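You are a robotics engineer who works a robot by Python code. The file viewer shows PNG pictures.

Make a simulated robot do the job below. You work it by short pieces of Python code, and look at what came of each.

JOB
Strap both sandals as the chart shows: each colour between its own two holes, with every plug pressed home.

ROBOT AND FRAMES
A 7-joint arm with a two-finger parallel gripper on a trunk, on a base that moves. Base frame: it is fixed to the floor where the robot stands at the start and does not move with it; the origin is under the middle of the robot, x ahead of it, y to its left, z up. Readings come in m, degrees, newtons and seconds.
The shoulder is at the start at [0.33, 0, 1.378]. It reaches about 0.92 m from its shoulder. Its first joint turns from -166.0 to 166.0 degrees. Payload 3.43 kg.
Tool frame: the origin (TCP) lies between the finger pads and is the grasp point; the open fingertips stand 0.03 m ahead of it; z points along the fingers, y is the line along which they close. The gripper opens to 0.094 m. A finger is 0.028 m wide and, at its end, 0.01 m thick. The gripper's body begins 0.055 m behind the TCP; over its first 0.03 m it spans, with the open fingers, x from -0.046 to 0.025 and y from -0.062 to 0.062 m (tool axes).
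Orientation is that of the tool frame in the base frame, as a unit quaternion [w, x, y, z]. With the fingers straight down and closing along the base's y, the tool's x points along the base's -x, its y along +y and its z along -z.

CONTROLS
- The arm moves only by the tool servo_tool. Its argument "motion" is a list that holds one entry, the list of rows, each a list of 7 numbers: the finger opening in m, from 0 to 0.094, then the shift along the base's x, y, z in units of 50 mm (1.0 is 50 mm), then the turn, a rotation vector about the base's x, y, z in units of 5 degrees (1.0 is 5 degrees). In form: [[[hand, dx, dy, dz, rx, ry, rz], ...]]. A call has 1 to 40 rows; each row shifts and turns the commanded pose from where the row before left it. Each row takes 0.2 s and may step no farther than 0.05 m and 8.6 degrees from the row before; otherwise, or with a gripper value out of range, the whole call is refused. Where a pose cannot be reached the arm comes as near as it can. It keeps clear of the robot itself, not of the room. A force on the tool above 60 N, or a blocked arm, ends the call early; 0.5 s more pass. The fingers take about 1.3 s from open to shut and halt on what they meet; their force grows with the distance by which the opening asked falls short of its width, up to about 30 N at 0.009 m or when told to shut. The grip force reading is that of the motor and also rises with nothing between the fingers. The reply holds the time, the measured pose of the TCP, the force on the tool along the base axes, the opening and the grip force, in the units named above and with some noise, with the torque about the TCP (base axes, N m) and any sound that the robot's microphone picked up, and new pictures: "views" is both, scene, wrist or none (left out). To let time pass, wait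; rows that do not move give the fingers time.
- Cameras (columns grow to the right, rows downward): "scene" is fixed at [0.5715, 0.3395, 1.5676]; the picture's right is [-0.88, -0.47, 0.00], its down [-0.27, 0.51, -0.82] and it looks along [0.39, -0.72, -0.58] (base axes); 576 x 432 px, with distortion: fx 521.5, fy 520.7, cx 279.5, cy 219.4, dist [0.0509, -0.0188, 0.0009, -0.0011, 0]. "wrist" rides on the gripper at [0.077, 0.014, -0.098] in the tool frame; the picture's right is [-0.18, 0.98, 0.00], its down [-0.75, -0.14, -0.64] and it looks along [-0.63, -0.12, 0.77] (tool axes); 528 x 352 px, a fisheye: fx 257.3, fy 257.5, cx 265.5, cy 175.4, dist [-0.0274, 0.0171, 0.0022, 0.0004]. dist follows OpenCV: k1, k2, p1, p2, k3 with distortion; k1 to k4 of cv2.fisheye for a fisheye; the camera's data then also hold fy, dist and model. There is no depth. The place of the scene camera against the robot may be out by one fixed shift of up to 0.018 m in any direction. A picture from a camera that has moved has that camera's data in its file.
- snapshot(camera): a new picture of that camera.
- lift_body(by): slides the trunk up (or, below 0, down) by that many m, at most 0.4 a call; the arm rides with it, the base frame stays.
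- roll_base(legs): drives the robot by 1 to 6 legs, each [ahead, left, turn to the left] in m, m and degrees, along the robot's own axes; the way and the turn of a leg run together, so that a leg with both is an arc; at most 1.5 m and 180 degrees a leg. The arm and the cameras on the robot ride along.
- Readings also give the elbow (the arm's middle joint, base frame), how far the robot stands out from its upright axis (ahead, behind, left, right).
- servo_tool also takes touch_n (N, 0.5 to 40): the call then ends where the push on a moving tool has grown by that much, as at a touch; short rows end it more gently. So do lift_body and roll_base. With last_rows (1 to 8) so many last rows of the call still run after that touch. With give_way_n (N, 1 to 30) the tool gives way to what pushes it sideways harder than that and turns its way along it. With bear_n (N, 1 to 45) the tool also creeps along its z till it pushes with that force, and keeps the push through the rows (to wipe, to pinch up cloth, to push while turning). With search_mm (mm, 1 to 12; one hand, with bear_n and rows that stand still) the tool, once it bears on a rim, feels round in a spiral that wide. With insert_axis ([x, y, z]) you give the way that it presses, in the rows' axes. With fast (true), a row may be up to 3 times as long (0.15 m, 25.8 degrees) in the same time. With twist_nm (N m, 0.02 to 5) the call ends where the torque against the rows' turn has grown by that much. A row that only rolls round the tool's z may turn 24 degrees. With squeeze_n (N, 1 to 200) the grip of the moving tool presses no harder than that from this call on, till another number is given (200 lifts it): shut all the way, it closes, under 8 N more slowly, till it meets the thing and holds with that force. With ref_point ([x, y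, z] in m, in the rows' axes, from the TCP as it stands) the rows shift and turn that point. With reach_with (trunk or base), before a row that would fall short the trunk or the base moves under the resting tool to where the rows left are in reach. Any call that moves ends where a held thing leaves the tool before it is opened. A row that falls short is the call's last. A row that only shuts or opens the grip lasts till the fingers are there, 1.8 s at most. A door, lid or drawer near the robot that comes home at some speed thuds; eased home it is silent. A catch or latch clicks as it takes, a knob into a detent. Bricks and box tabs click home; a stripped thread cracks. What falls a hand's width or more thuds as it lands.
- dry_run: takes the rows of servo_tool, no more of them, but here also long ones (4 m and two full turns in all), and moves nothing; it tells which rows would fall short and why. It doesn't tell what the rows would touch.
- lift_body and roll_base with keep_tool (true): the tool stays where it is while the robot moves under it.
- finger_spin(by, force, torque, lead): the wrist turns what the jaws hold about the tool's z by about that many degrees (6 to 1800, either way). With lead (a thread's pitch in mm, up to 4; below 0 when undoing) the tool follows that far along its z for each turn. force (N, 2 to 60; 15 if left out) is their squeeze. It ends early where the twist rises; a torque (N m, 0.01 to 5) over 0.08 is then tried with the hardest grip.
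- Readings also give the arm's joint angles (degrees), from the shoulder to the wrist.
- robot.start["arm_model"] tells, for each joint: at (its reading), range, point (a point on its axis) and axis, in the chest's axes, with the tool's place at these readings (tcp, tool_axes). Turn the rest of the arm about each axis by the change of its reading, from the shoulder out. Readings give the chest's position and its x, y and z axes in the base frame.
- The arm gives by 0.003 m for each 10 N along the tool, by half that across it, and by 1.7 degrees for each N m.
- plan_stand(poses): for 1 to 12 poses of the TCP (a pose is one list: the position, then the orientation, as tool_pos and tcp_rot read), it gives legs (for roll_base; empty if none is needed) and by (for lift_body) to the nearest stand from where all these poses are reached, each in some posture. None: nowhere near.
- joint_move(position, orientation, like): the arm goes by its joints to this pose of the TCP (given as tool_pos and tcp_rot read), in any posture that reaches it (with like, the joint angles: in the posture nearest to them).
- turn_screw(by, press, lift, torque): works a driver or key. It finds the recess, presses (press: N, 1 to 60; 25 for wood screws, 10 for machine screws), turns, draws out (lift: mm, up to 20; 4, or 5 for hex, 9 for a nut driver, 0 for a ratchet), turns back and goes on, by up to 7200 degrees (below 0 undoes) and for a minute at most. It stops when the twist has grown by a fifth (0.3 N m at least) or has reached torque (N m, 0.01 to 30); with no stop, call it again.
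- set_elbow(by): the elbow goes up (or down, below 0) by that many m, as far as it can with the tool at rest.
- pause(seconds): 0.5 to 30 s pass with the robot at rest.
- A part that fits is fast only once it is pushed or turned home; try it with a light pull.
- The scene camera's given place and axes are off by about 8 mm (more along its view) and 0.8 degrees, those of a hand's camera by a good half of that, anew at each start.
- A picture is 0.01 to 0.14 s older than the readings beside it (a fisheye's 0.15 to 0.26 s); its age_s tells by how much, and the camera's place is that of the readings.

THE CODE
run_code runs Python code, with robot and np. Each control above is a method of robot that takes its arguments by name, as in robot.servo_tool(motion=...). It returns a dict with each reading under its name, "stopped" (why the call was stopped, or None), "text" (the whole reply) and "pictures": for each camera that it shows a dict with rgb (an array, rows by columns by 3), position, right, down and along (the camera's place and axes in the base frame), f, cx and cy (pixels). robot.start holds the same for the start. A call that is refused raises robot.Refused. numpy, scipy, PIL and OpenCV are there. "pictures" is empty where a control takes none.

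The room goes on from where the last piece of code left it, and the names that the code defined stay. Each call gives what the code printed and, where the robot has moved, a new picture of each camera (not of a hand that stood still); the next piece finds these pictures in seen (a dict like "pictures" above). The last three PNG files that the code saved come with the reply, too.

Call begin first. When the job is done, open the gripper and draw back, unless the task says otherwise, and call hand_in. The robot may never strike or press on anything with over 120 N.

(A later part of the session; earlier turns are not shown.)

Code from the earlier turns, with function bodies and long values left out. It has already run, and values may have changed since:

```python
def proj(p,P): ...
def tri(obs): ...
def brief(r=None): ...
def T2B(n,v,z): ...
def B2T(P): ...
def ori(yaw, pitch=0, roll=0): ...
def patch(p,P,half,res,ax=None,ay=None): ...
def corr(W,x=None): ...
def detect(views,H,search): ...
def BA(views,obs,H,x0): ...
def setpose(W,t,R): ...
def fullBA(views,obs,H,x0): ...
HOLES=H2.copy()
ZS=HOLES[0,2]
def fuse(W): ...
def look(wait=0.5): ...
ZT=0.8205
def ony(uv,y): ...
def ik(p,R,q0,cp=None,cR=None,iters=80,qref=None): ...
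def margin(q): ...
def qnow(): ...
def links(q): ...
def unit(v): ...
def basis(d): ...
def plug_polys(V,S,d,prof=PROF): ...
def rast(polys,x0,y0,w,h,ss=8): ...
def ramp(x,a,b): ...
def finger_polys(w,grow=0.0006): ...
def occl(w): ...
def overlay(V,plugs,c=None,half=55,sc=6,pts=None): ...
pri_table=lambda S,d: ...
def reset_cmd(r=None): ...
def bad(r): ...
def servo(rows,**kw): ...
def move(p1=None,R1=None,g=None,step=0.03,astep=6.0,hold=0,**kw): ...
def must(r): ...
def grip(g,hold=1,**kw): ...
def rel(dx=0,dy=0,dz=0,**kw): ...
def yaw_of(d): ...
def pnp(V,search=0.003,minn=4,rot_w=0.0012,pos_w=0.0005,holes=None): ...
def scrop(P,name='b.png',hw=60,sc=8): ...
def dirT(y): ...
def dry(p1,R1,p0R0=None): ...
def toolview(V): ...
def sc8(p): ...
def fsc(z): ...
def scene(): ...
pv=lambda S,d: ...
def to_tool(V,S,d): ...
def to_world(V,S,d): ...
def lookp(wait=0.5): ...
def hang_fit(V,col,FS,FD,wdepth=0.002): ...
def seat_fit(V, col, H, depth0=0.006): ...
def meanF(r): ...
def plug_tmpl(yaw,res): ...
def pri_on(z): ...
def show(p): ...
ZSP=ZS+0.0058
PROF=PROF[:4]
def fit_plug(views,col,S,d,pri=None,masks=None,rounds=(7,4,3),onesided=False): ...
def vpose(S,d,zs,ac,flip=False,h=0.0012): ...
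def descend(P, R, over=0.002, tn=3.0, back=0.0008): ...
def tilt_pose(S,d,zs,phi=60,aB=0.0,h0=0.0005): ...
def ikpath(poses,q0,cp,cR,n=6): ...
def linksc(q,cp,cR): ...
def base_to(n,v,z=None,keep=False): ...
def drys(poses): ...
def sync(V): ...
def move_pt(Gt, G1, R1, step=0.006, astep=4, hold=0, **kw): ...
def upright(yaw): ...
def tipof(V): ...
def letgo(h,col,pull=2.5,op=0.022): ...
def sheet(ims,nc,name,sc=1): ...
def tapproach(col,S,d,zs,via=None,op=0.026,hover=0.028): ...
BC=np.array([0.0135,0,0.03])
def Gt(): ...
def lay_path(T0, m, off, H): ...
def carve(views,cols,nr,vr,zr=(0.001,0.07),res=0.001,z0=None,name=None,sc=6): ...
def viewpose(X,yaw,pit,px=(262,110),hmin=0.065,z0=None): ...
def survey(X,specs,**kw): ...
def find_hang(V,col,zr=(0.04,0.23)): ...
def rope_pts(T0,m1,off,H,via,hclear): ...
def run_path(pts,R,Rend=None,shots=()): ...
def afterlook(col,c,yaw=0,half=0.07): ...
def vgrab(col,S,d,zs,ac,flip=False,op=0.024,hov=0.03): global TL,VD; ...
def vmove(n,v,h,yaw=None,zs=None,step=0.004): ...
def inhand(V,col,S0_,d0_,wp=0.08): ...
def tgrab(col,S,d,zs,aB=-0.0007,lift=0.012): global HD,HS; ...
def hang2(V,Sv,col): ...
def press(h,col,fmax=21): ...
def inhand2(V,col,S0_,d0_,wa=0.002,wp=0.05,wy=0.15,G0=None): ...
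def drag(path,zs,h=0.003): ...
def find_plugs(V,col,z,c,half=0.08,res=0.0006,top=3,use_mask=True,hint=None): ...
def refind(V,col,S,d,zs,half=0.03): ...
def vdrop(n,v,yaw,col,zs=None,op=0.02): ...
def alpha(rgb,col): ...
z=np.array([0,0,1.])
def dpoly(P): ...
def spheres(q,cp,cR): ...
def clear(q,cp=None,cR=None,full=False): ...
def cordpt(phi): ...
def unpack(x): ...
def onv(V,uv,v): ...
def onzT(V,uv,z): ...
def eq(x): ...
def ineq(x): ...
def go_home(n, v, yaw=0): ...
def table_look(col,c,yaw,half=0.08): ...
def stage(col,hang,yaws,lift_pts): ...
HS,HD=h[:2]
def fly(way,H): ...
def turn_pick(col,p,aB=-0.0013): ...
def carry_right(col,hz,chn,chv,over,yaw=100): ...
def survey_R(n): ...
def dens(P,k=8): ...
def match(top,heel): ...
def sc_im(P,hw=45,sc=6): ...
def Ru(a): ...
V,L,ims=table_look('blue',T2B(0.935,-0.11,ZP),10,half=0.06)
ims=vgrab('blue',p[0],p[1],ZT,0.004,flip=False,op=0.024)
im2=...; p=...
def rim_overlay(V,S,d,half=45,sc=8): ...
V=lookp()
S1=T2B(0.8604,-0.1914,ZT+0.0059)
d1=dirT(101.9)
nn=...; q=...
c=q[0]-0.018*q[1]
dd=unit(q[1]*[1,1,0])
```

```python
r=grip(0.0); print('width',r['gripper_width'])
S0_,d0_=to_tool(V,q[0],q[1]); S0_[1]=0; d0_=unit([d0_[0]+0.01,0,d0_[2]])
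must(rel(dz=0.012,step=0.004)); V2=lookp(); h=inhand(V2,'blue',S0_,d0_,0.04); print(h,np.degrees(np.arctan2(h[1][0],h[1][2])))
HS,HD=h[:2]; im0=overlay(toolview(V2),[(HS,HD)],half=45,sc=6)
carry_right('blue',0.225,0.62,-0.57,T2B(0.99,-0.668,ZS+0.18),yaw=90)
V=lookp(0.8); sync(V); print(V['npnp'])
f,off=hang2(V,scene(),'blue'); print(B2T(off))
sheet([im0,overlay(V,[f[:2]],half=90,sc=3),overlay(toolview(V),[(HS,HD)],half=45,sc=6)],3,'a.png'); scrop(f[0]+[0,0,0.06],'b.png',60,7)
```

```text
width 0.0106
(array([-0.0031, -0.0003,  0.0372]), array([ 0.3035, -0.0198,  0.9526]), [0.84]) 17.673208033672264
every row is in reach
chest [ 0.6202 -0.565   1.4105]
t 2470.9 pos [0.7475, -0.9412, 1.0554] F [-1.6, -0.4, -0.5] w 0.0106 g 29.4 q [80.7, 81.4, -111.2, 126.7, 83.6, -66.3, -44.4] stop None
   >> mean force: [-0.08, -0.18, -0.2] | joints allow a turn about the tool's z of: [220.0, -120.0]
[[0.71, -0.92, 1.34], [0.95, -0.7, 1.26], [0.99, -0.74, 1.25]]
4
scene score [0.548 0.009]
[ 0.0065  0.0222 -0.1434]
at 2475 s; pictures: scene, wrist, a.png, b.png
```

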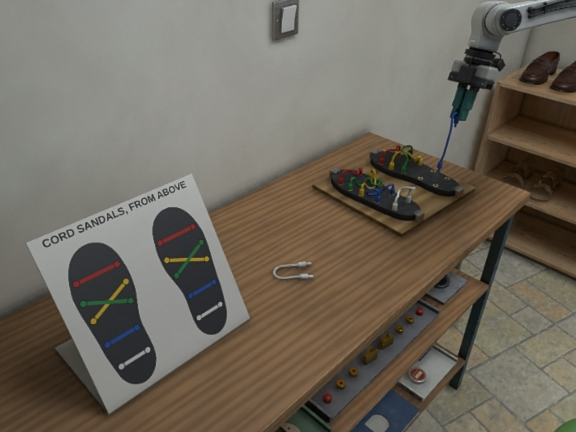

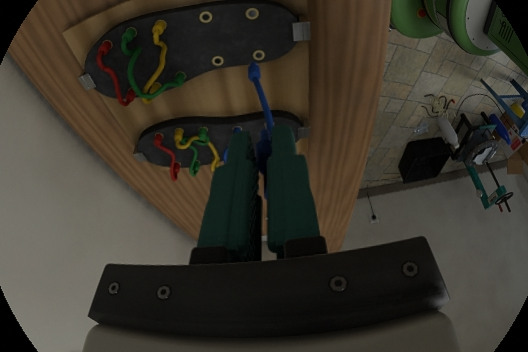

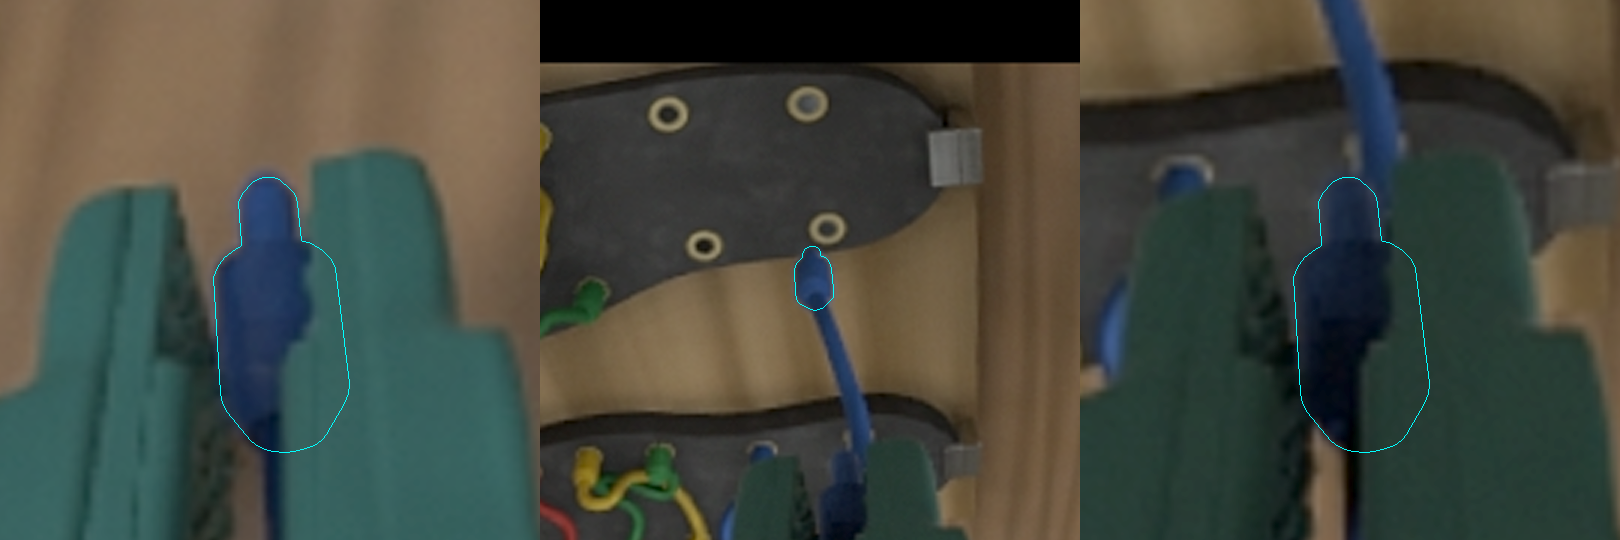

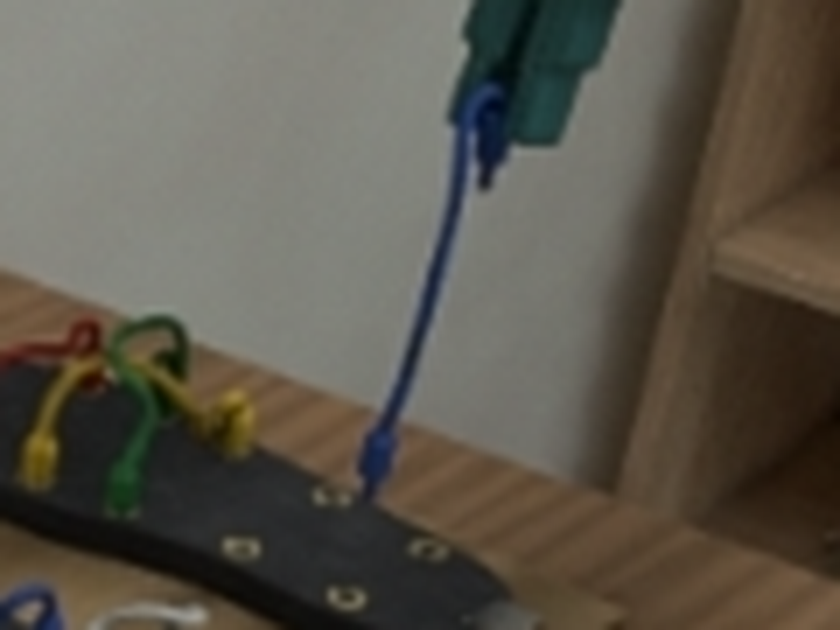

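```python
base_to(0.66,-0.59,keep=True)
H=HOLES[11]; R=upright(125); Re=R
must(move_pt(Gt(),T2B(1.0,-0.662,ZS+0.175),R,step=0.005,astep=3)); robot.pause(seconds=2.5)
V=lookp(0.8); sync(V); f,off=hang2(V,scene(),'blue'); print(B2T(off))
pts=rope_pts(T2B(0.997,-0.640,ZS),dirT(-88),off,H,[T2B(1.010,-0.745,ZS+0.07),T2B(1.024,-0.755,ZS+0.052),T2B(1.042,-0.735,ZS+0.046)],0.042)
print([B2T(x-[0,0,ZS]).round(3).tolist() for x in pts])
t=drys([(g-R@Gt(),R) for g in pts]+[(H+[0,0,0.01]-Re@Gt(),Re)]); print(t)
assert 'every row is in reach' in t
ims=run_path(pts,R,Re,shots=(5,7,8,9,11)); brief()
V=lookp(); ims.append(overlay(toolview(V),[(HS,HD)],half=40,sc=5))
sheet(ims,3,'a.png'); scrop(H+T2B(-0.02,0.01,0.01),'b.png',50,8)
```

```text
chest [ 0.6595 -0.592   1.4108]
scene score [0.662 0.011]
[-0.0075  0.0225 -0.1454]
[[1.004, -0.656, 0.165], [1.004, -0.656, 0.151], [1.005, -0.664, 0.144], [1.005, -0.676, 0.14], [1.005, -0.688, 0.131], [1.006, -0.698, 0.117], [1.006, -0.714, 0.103], [1.01, -0.745, 0.07], [1.024, -0.755, 0.052], [1.042, -0.735, 0.046], [1.034, -0.694, 0.042], [1.034, -0.694, 0.036]]
every row is in reach
t 2509.0 pos [0.7895, -0.98, 0.9122] F [-1.1, -0.1, 0.3] w 0.0106 g 29.9 q [68.2, 71.0, -121.4, 104.1, 80.9, -65.2, -85.6] stop None
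   >> mean force: [-0.29, -0.03, -0.24]
at 2510 s; pictures: scene, wrist, a.png, b.png
```

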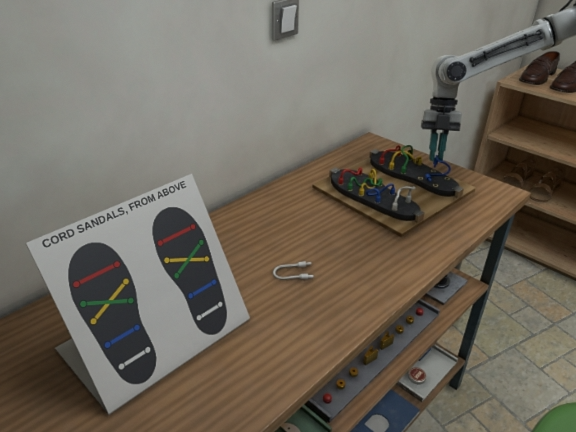

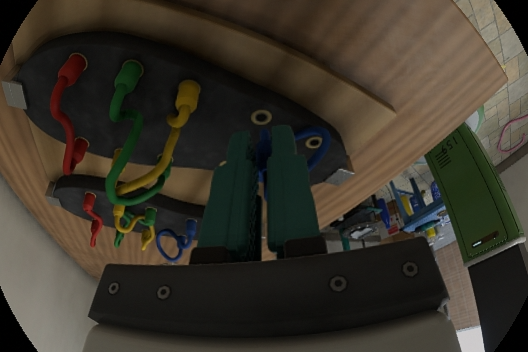

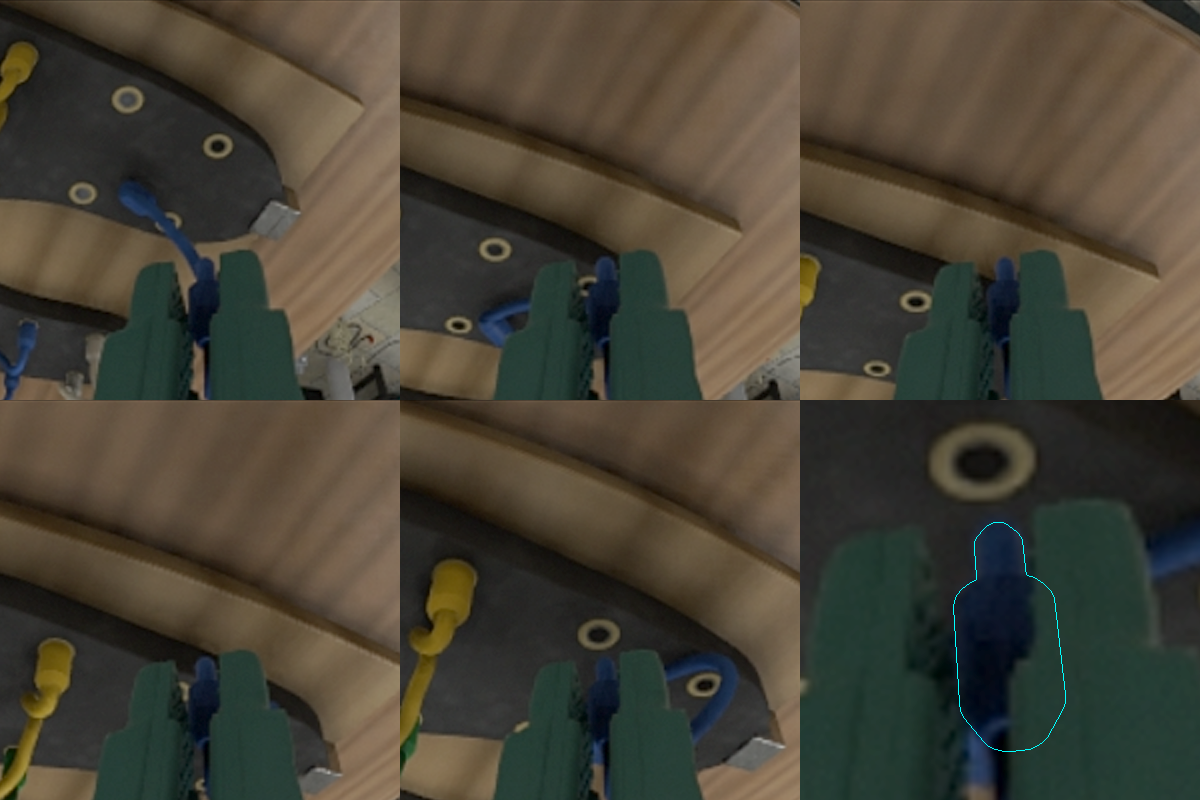

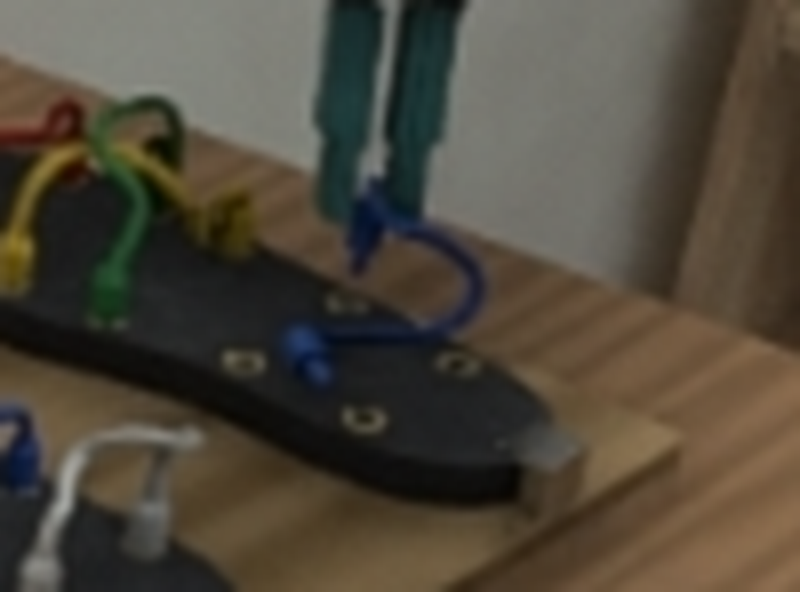

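```python
ok,ims=press(11,'blue')
if ok:
    ims+=letgo(11,'blue')
    must(rel(dz=0.03,step=0.01))
    V,L,im2=afterlook('blue',T2B(1.01,-0.665,ZSP),yaw=0); sheet(im2,2,'b.png'); scrop(T2B(1.02,-0.67,ZS+0.02),'c.png',45,9)
sheet(ims,3,'a.png')
```

```text
aligned [-0.264   0.0135  0.9551] rings 0 axis [-0.0005 -0.0012 -1.    ]
depth,Fz,Flat [(-1.2, 0.0, 0.3), (0.0, -0.2, 0.4), (1.5, 0.2, 0.6), (2.8, 1.9, 0.1), (3.5, 3.2, 1.0), (4.9, 3.2, 0.7), (5.3, 5.4, 1.3), (5.6, 6.6, 1.4), (6.1, 9.8, 1.7), (6.6, 11.0, 0.8), (7.9, 12.9, 1.2), (10.5, 10.9, 1.0), (11.9, 11.3, 1.2), (12.1, 16.0, 2.2), (12.3, 18.8, 2.3), (12.4, 21.4, 2.1)] offset [  1.141   -0.3019 -12.4373] w 0.0106 rim 0 ok True
pull -2.5 rise mm 0.25
seat gap mm 0.9 [0.94]
0.88 ([1.0138, -0.6396, 0.8585], 134.7, -0.2, [0.92])
0.7 ([1.0169, -0.7013, 0.8585], -126.2, 0.2, [0.75])
at 2558 s; pictures: scene, wrist, b.png, c.png, a.png
```

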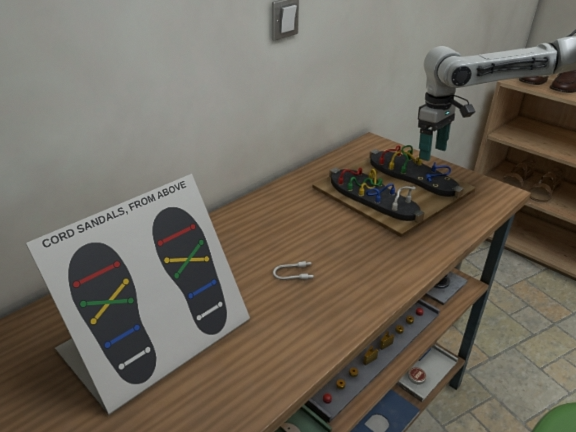

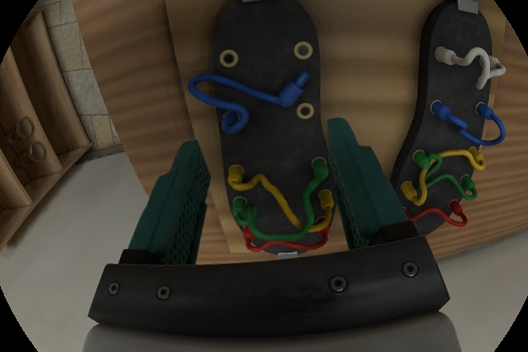

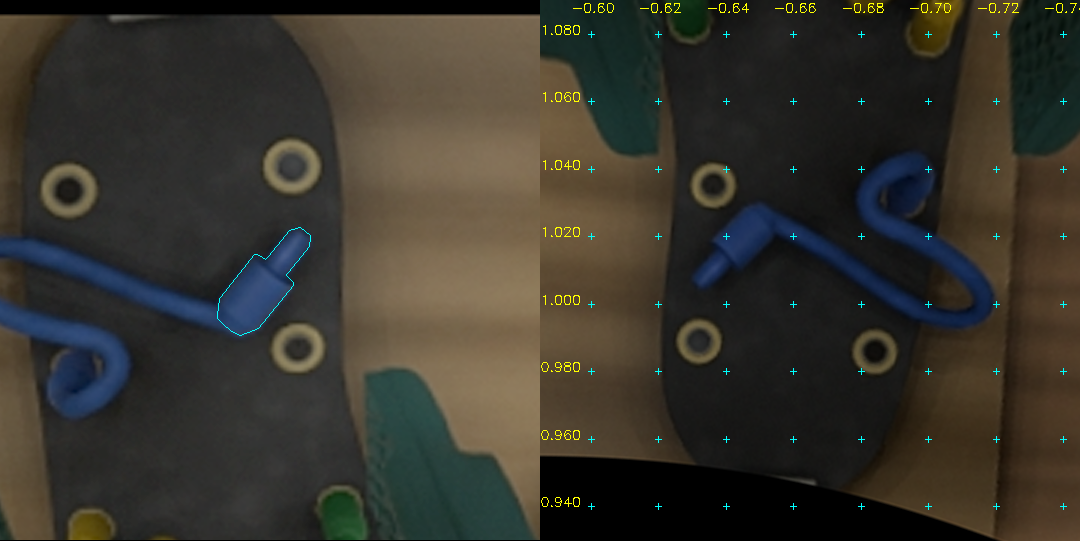

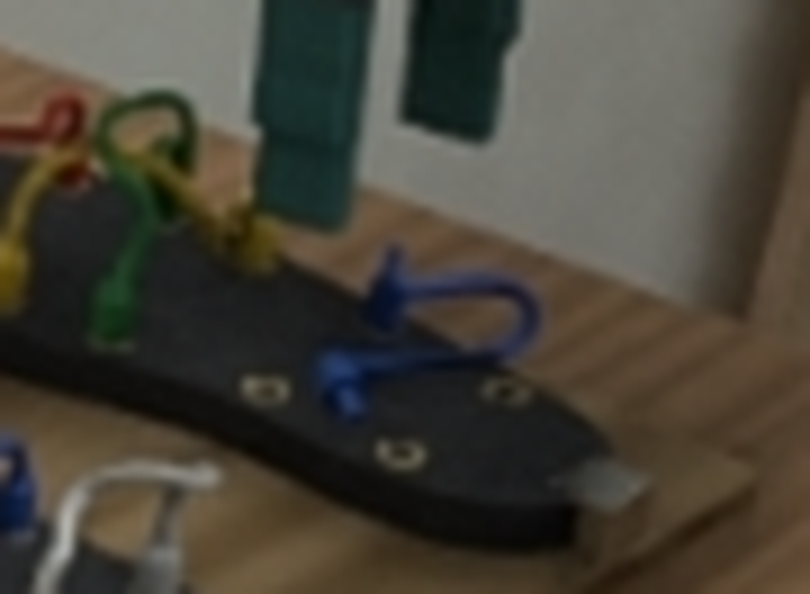

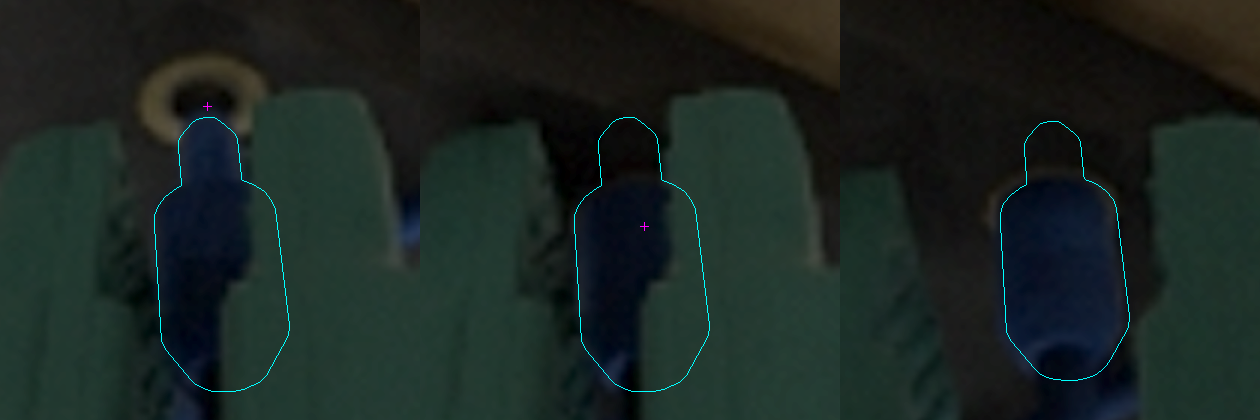

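```python
p=L[0]
ims=vgrab('blue',p[0],p[1],ZS,-0.005,flip=True,op=0.024)
for n,v,y in [(1.026,-0.652,134),(1.015,-0.654,110),(1.003,-0.66,92),(0.999,-0.656,88)]: vmove(n,v,0.004,y)
p,im2=vdrop(0.999,-0.652,88,'blue')
sheet(ims+im2,3,'a.png'); scrop(p[0]+T2B(0.02,-0.02,0),'b.png',50,8); brief()
```

```text
above ([1.014, -0.6394, 0.8586], 135.1, 0.1, [0.91])
width 0.0107 touch None
laid ([1.0001, -0.6357, 0.8586], 86.9, 0.0, [0.94])
t 2576.8 pos [0.7713, -0.8949, 0.9187] F [-0.2, 0.4, -0.1] w 0.0196 g 0.0 q [91.2, 30.3, -118.2, 121.1, 27.3, -104.1, 129.3] stop None
   >> mean force: [-0.27, -0.05, -0.13]
at 2577 s; pictures: scene, wrist, a.png, b.png
```

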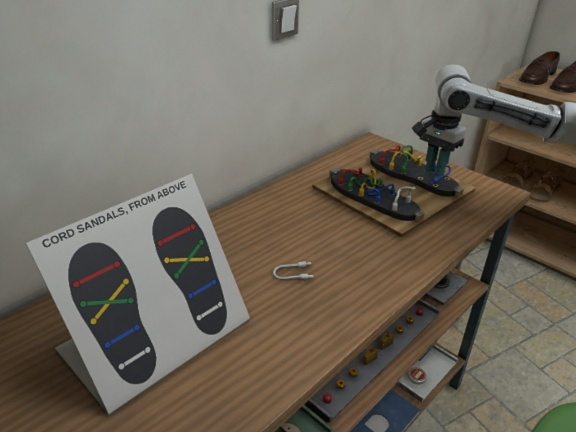

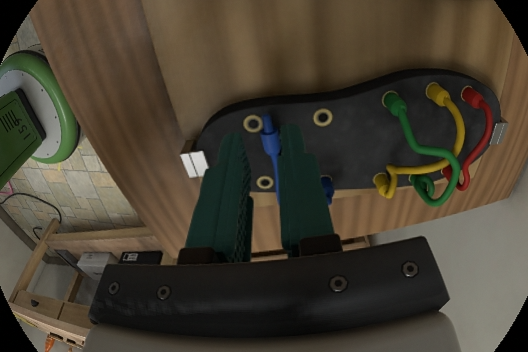

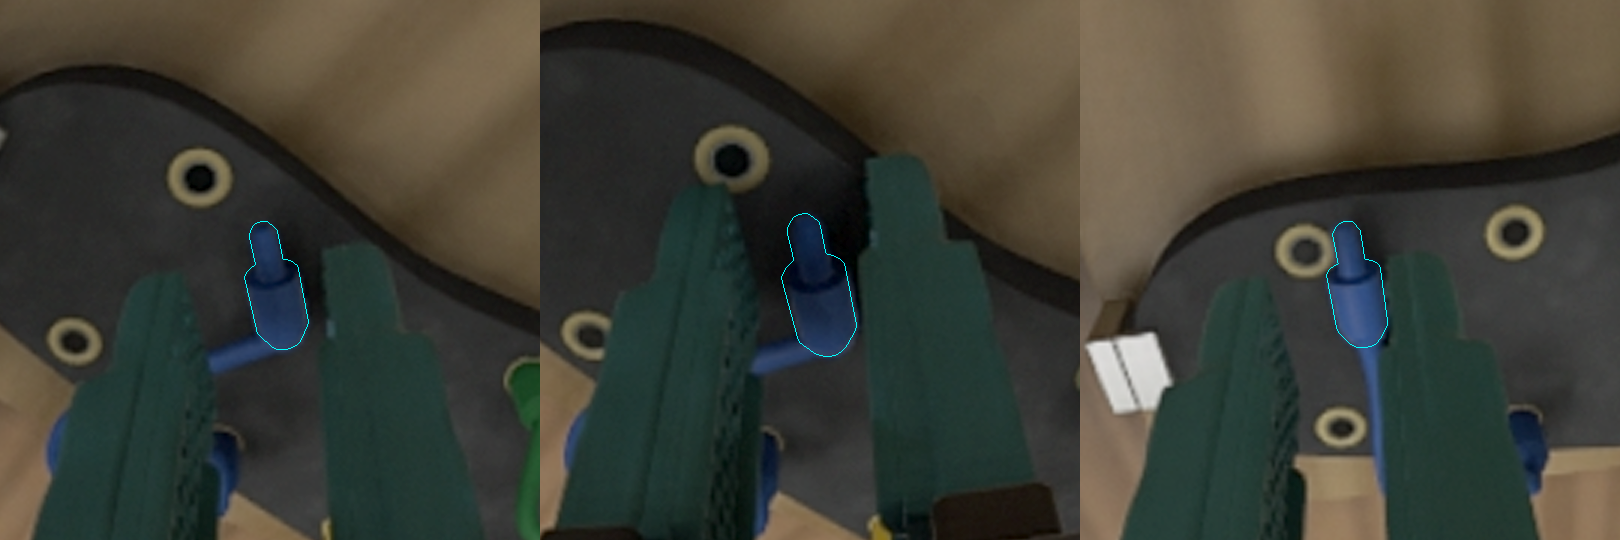

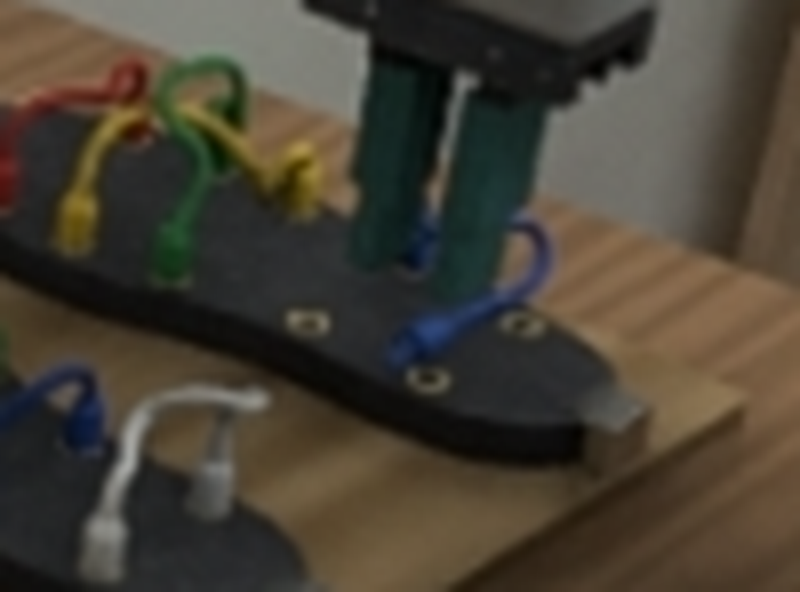

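```python
must(rel(dz=0.04,step=0.01)); base_to(0.63,-0.56,keep=True)
p,ims=tapproach('blue',p[0],p[1],ZS,op=0.022)
sheet(ims,1,'a.png'); scrop(p[0]+T2B(0.01,-0.04,0.01),'b.png',50,8)
```

```text
chest [ 0.63   -0.5604  1.4057]
[[0.655, -0.767, 1.097], [0.982, -0.813, 1.114], [0.988, -0.846, 1.059]]
t 2584.8 pos [0.7599, -0.9283, 0.9095] F [-0.1, -0.3, -1.0] w 0.0215 g 0.0 q [90.1, 31.4, -84.3, 88.1, 91.2, -93.4, 89.6] stop None
   >> joints allow a turn about the tool's z of: [80.0, -260.0]
([1.0, -0.6354, 0.8586], 86.6, -0.1, [0.85]) 1
at 2585 s; pictures: scene, wrist, a.png, b.png
```

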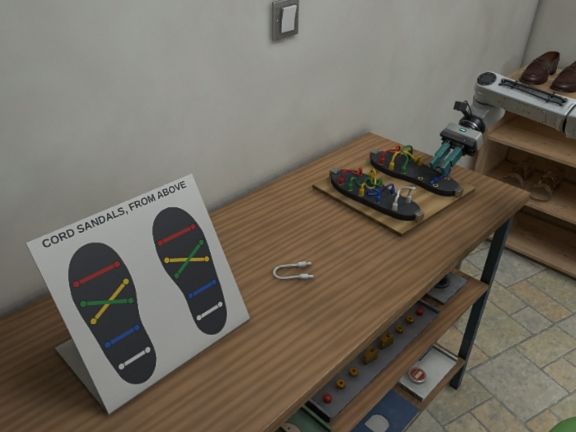

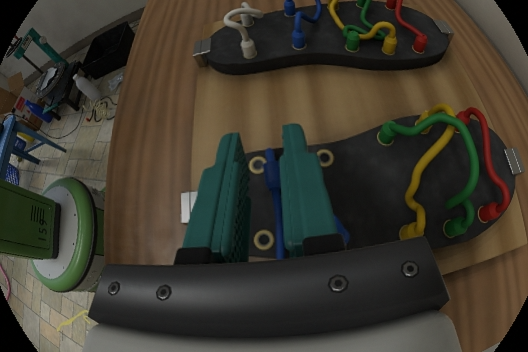

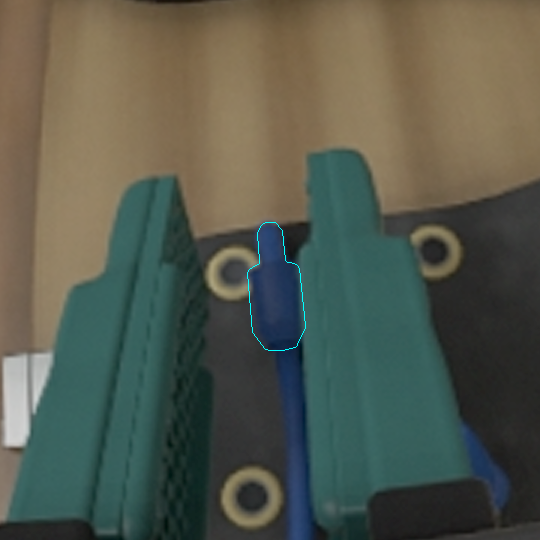

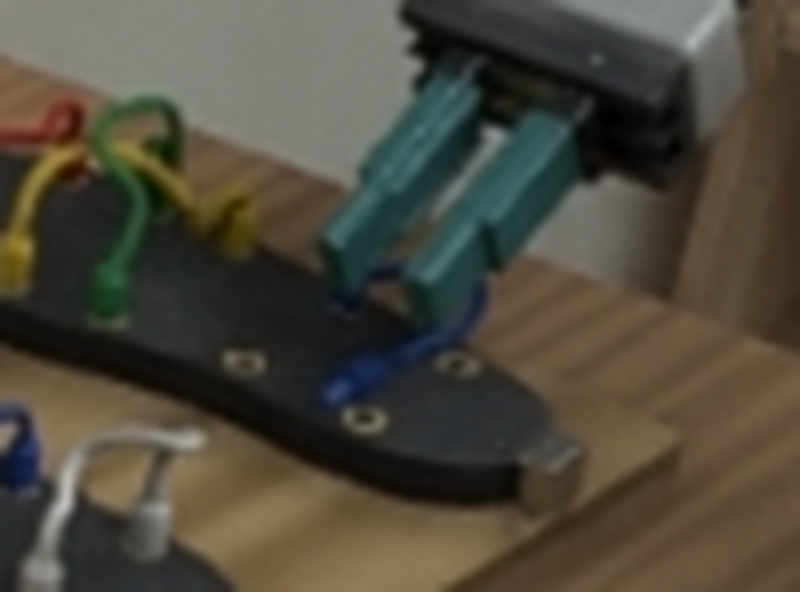

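```python
ims=tgrab('blue',p[0],p[1],ZS,aB=-0.001)
sheet(ims,2,'c.png')
H=HOLES[16]
way=[(T2B(1.015,-0.665,ZS+0.06),ori(-88,-35)),(T2B(1.035,-0.67,ZS+0.115),ori(-75,5)),(T2B(1.055,-0.65,ZS+0.115),upright(-60)),(T2B(1.05,-0.625,ZS+0.08),upright(-62)),(H+0.05*z,upright(-75)),(H+0.036*z,upright(-82))]
t=drys([(g-R@Gt(),R) for g,R in way]+[(H+0.01*z-way[-1][1]@Gt(),way[-1][1])]); print(t)
assert 'every row is in reach' in t
fly(way,H)
```

```text
touch dz -0.0008319368544202899
before grip ([1.0, -0.637, 0.8584], 89.5, -1.0, [0.94]) along err 0.5 side 0.0 hA 0.4
width 0.0108 [0.3, -0.9, 0.6]
in hand [-0.0025  0.      0.0385] [0.4948 0.     0.869 ] (array([-0.0026, -0.0009,  0.039 ]), array([ 0.468 , -0.0625,  0.8815]), [0.82]) pitch 28.0 0.0108
every row is in reach
t 2611.0 pos [0.8085, -0.8889, 0.9078] F [-0.1, 0.3, -0.9] w 0.0108 g 30.3 q [61.4, 43.9, -118.1, 107.2, 17.2, -105.6, 141.5] stop None
   >> mean force: [-0.08, 0.03, -0.32]
at 2612 s; pictures: scene, wrist, c.png, a.png, b.png
```

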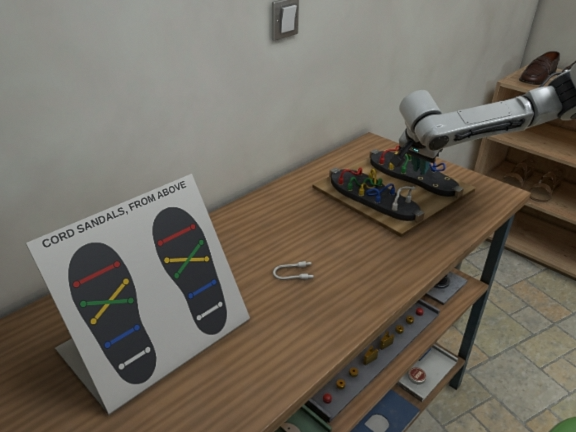

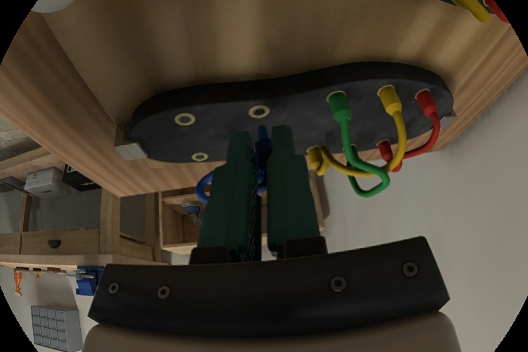

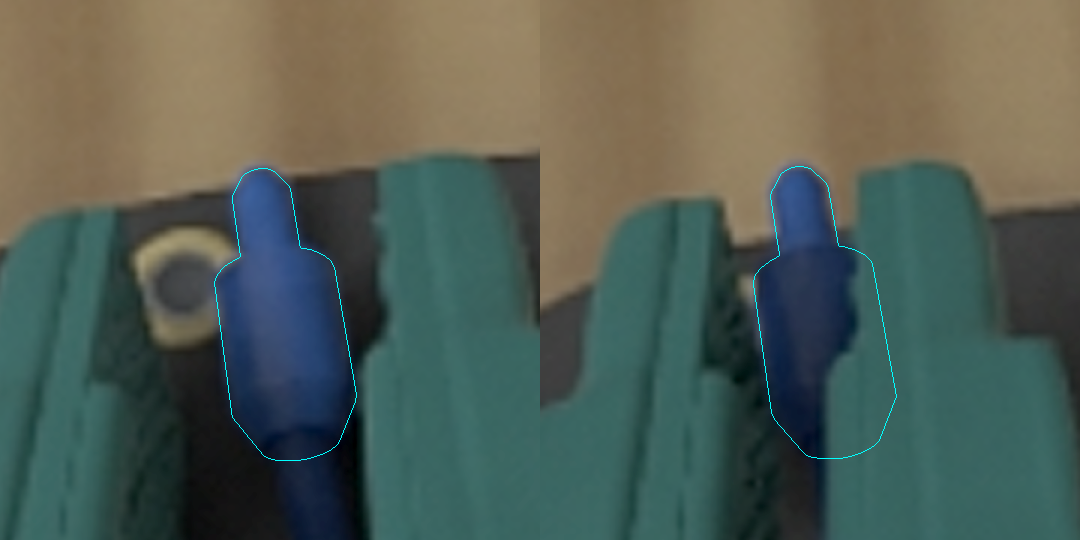

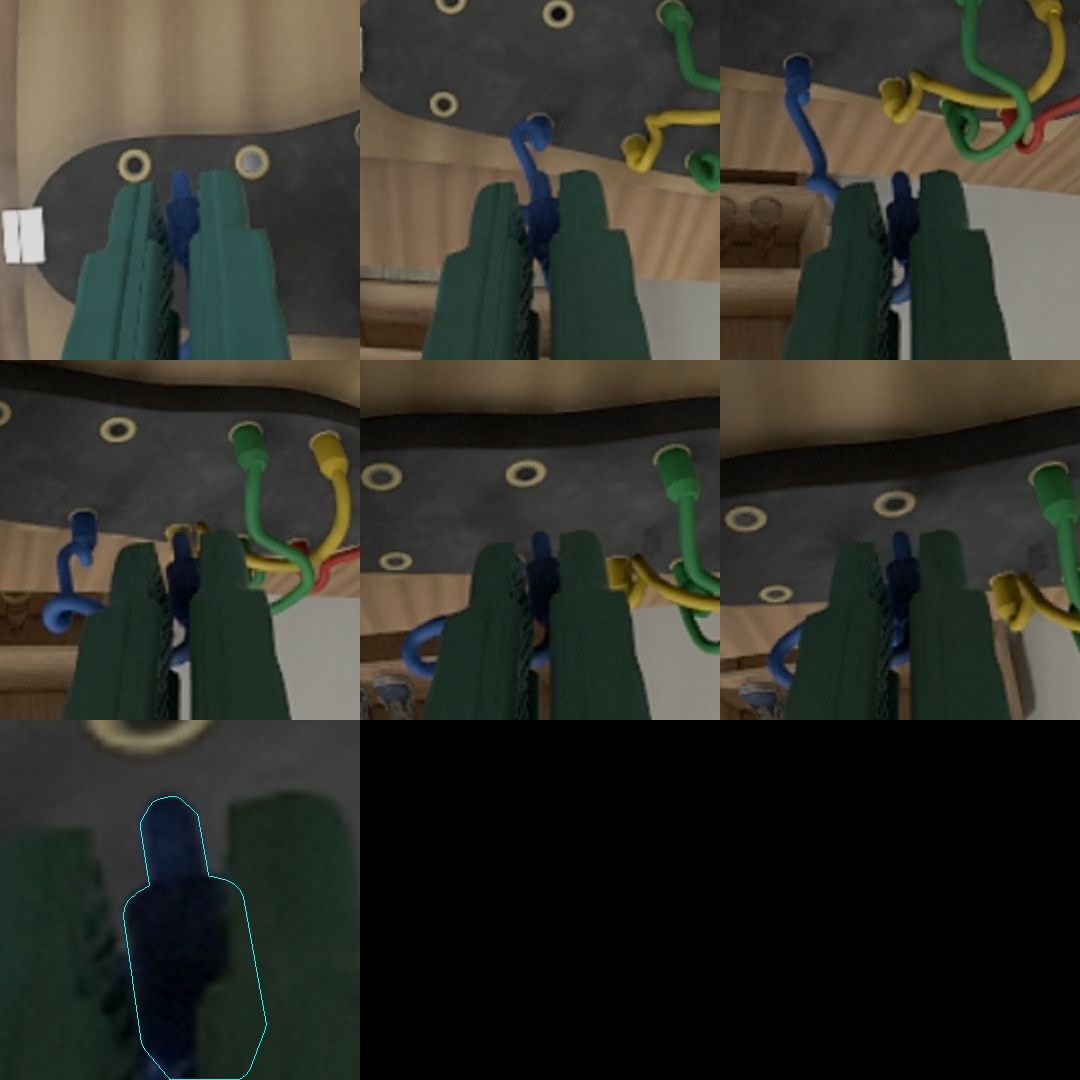

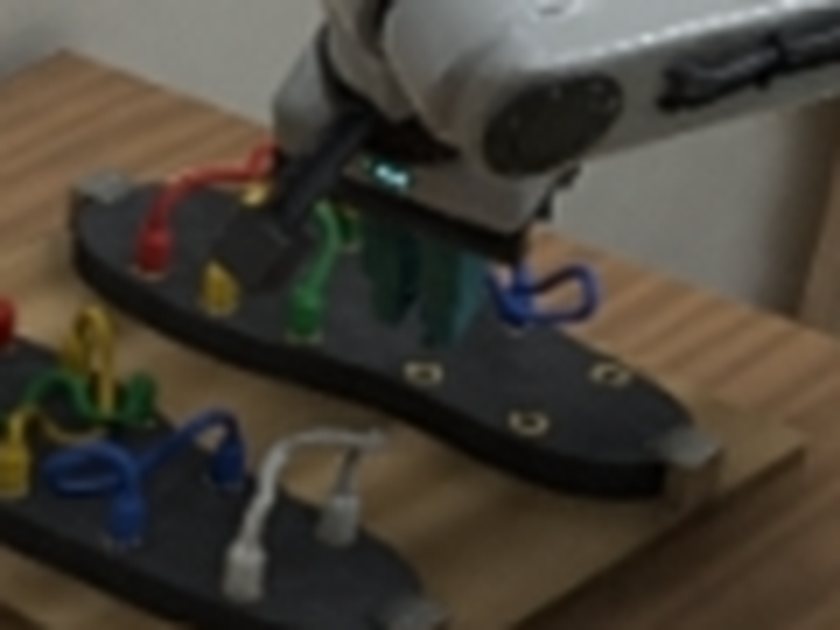

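```python
ok,ims=press(16,'blue'); brief()
if ok:
    ims+=letgo(16,'blue'); survey_R(1.03)
sheet(ims,3,'a.png')
```

```text
aligned [-0.0593 -0.1763 -0.9774] rings 1 axis [-0.0001 -0.0025 -1.    ]
depth,Fz,Flat [(-0.3, 0.0, 0.5), (0.1, -0.3, 0.3), (1.3, 0.9, 0.5), (2.5, 2.3, 0.8), (3.5, 4.1, 1.4), (4.8, 3.5, 0.8), (6.1, 6.2, 1.5), (6.5, 8.0, 1.5), (7.1, 10.3, 1.2), (9.0, 9.5, 1.4), (11.3, 9.2, 1.9), (11.7, 10.0, 0.8), (11.6, 14.1, 2.3), (11.4, 16.4, 1.3), (11.8, 21.4, 3.2)] offset [  0.3252   0.1596 -11.7557] w 0.0108 rim 0 ok True
t 2636.2 pos [0.8089, -0.8895, 0.885] F [-3.7, 1.6, 20.6] w 0.0108 g 29.8 q [60.2, 43.1, -119.6, 102.8, 16.0, -102.7, 142.7] stop None
   >> mean force: [-2.32, 0.92, 21.17]
pull -5.0 rise mm -0.08
seat gap mm 0.48 [0.94]
at 2656 s; pictures: scene, wrist, b.png, c.png, a.png
```

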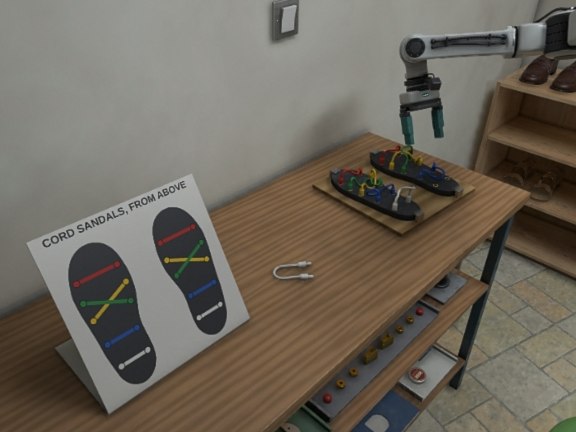

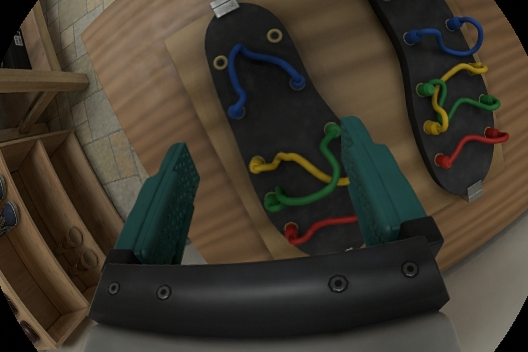

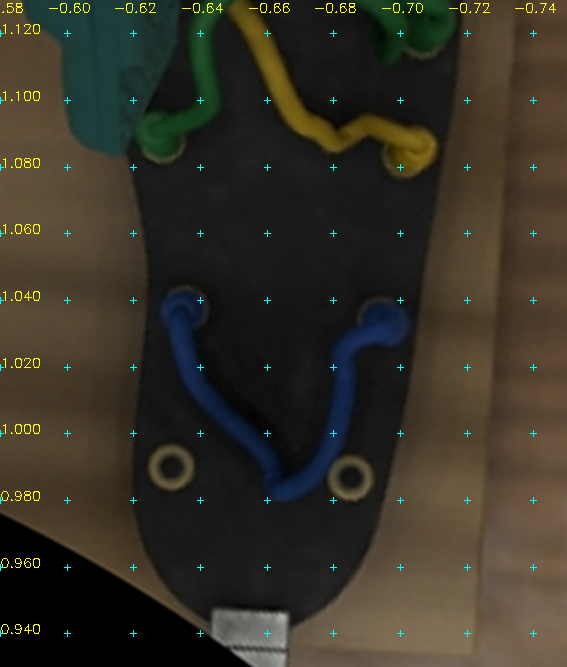

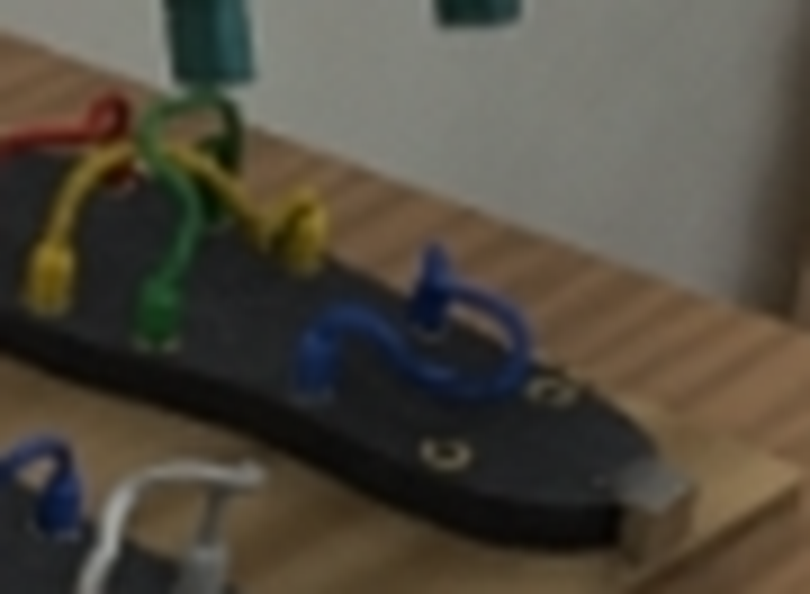

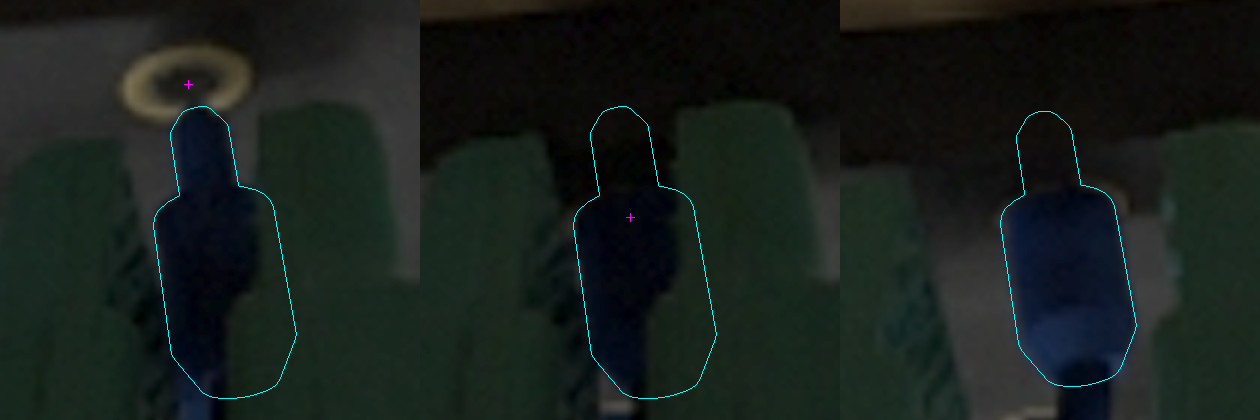

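```python
Vt=lookp(0.5)
X=T2B(1.01,-0.665,ZS+0.015)
P,R=viewpose(X,75,15,px=(262,115),hmin=0.07); print(drys([(P,R)]))
must(move(P,R,g=0.085)); Vh=lookp(0.8); print(Vh['npnp'],Vt['npnp'])
a=overlay(Vt,[],c=(265,80),half=60,sc=7); b=overlay(Vh,[],c=(265,115),half=60,sc=7)
sheet([a,b],2,'a.png')
```

```text
every row is in reach
2 2
at 2661 s; pictures: scene, wrist, a.png
```

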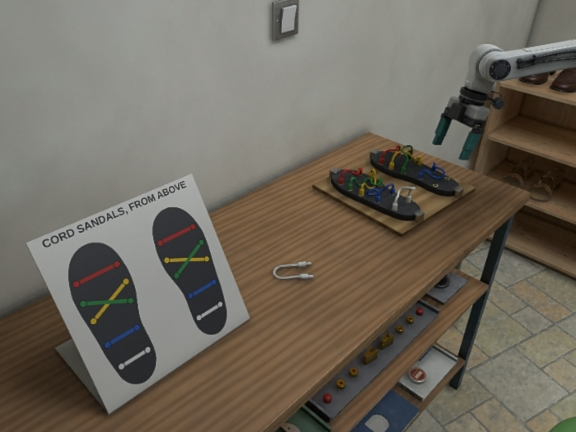

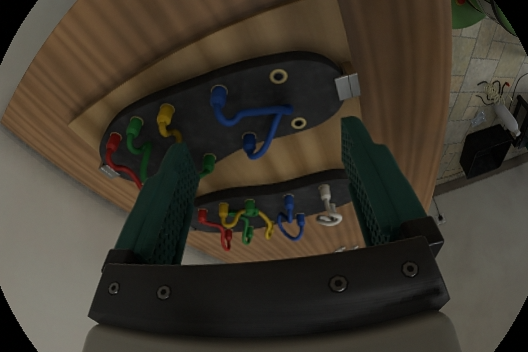

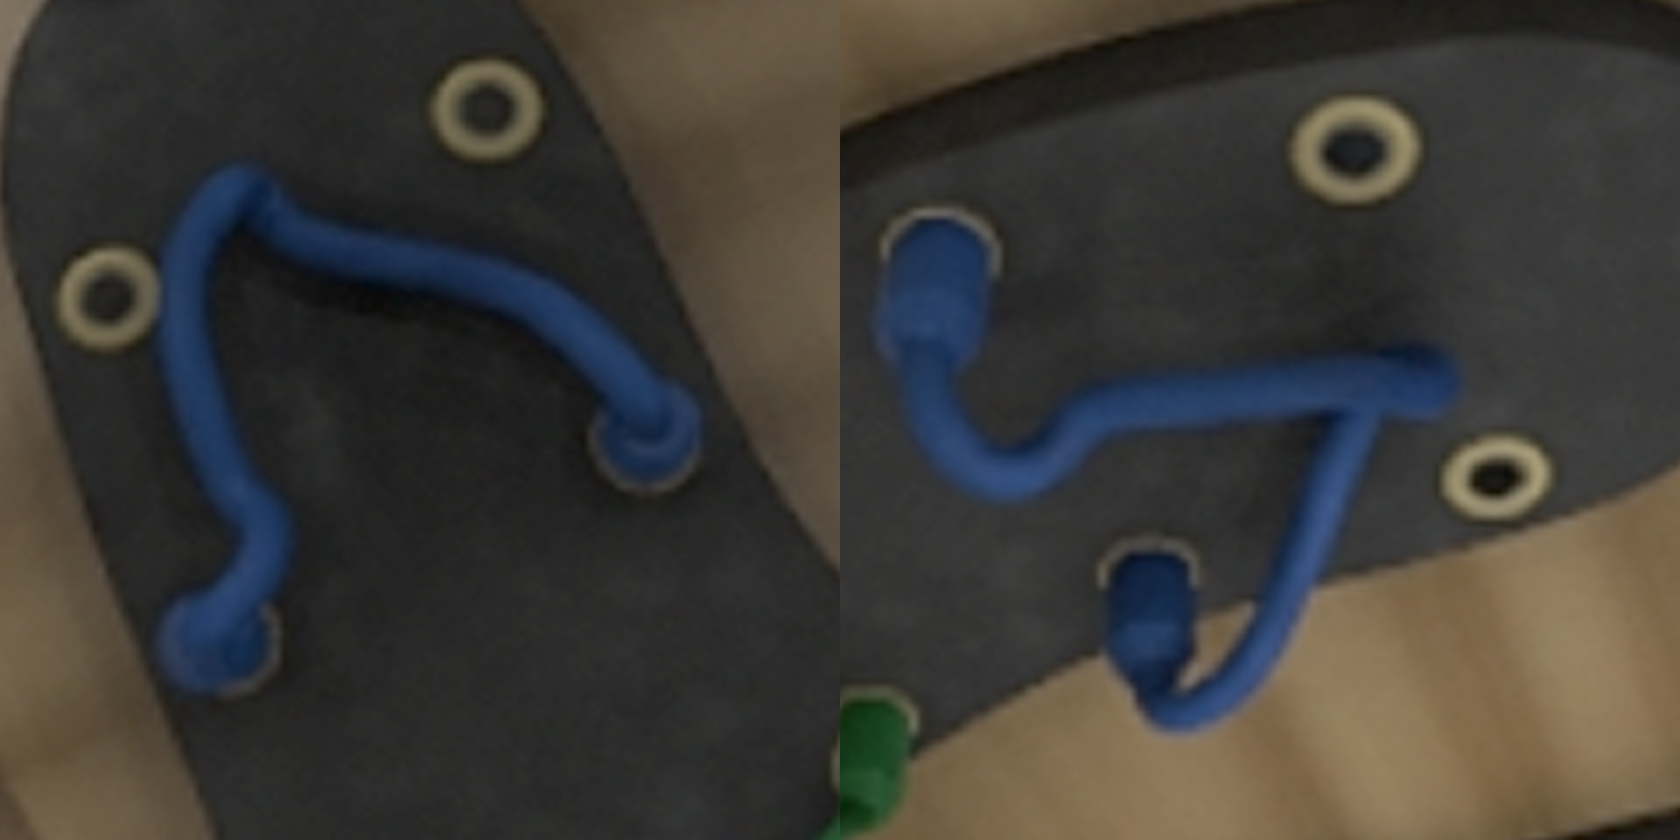

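```python
def match2(top,side,o1,o2,sc):
    A=dens(top)/sc+o1; out=[]
    for x,y in side:
        uv=(o2[0]+(x-840)/sc,o2[1]+y/sc); c=[tri([(Vt,a),(Vh,uv)]) for a in A]
        c=[(e[0],X) for X,e in c if 0.0<X[2]-ZS<0.07]; e,X=min(c,key=lambda t:t[0]); out.append(np.r_[B2T(X-[0,0,ZS]),e])
    return np.array(out)
t1=[(205,650),(245,590),(265,530),(225,480),(195,400),(183,310),(195,235),(235,190),(262,195)]
s1=[(930,400),(990,475),(1050,455),(1100,405),(1200,393),(1300,383),(1380,385),(1435,385)]
print(match2(t1,s1,[205,20],[205,55],7).round(4))
t2=[(245,190),(270,215),(320,250),(420,270),(520,295),(590,355),(645,410)]
s2=[(1400,365),(1355,420),(1320,510),(1280,610),(1230,690),(1180,712)]
print(match2(t2,s2,[205,20],[205,55],7).round(4))
for h_,a,b in [(10,(107,298),(1356,150)),(15,(487,110),(1497,478))]:
    X,e=tri([(Vt,(205+a[0]/7,20+a[1]/7)),(Vh,(205+(b[0]-840)/7,55+b[1]/7))]); print(B2T(X-HOLES[h_]),e)
```

```text
[[ 1.0349 -0.6901  0.0222  0.0002]
 [ 1.0317 -0.6828  0.0288  0.0002]
 [ 1.0261 -0.6797  0.0256  0.    ]
 [ 1.0198 -0.6808  0.0219  0.0003]
 [ 1.009  -0.6785  0.0235  0.0002]
 [ 0.9992 -0.6744  0.0229  0.0001]
 [ 0.9921 -0.6689  0.021   0.    ]
 [ 0.9881 -0.6629  0.0165  0.0006]]
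[[ 0.9917 -0.6614  0.0096  0.    ]
 [ 0.9988 -0.6587  0.0129  0.0001]
 [ 1.0056 -0.6539  0.0203  0.    ]
 [ 1.0147 -0.6457  0.0253  0.    ]
 [ 1.0242 -0.6402  0.0297  0.0001]
 [ 1.032  -0.6377  0.0283  0.    ]]
[ 0.0002  0.0003 -0.0002] [0.0005, 0.0005]
[ 0.0003  0.0005 -0.0002] [0.0006, 0.0006]
at 2661 s; pictures: none, as the robot has not moved
```

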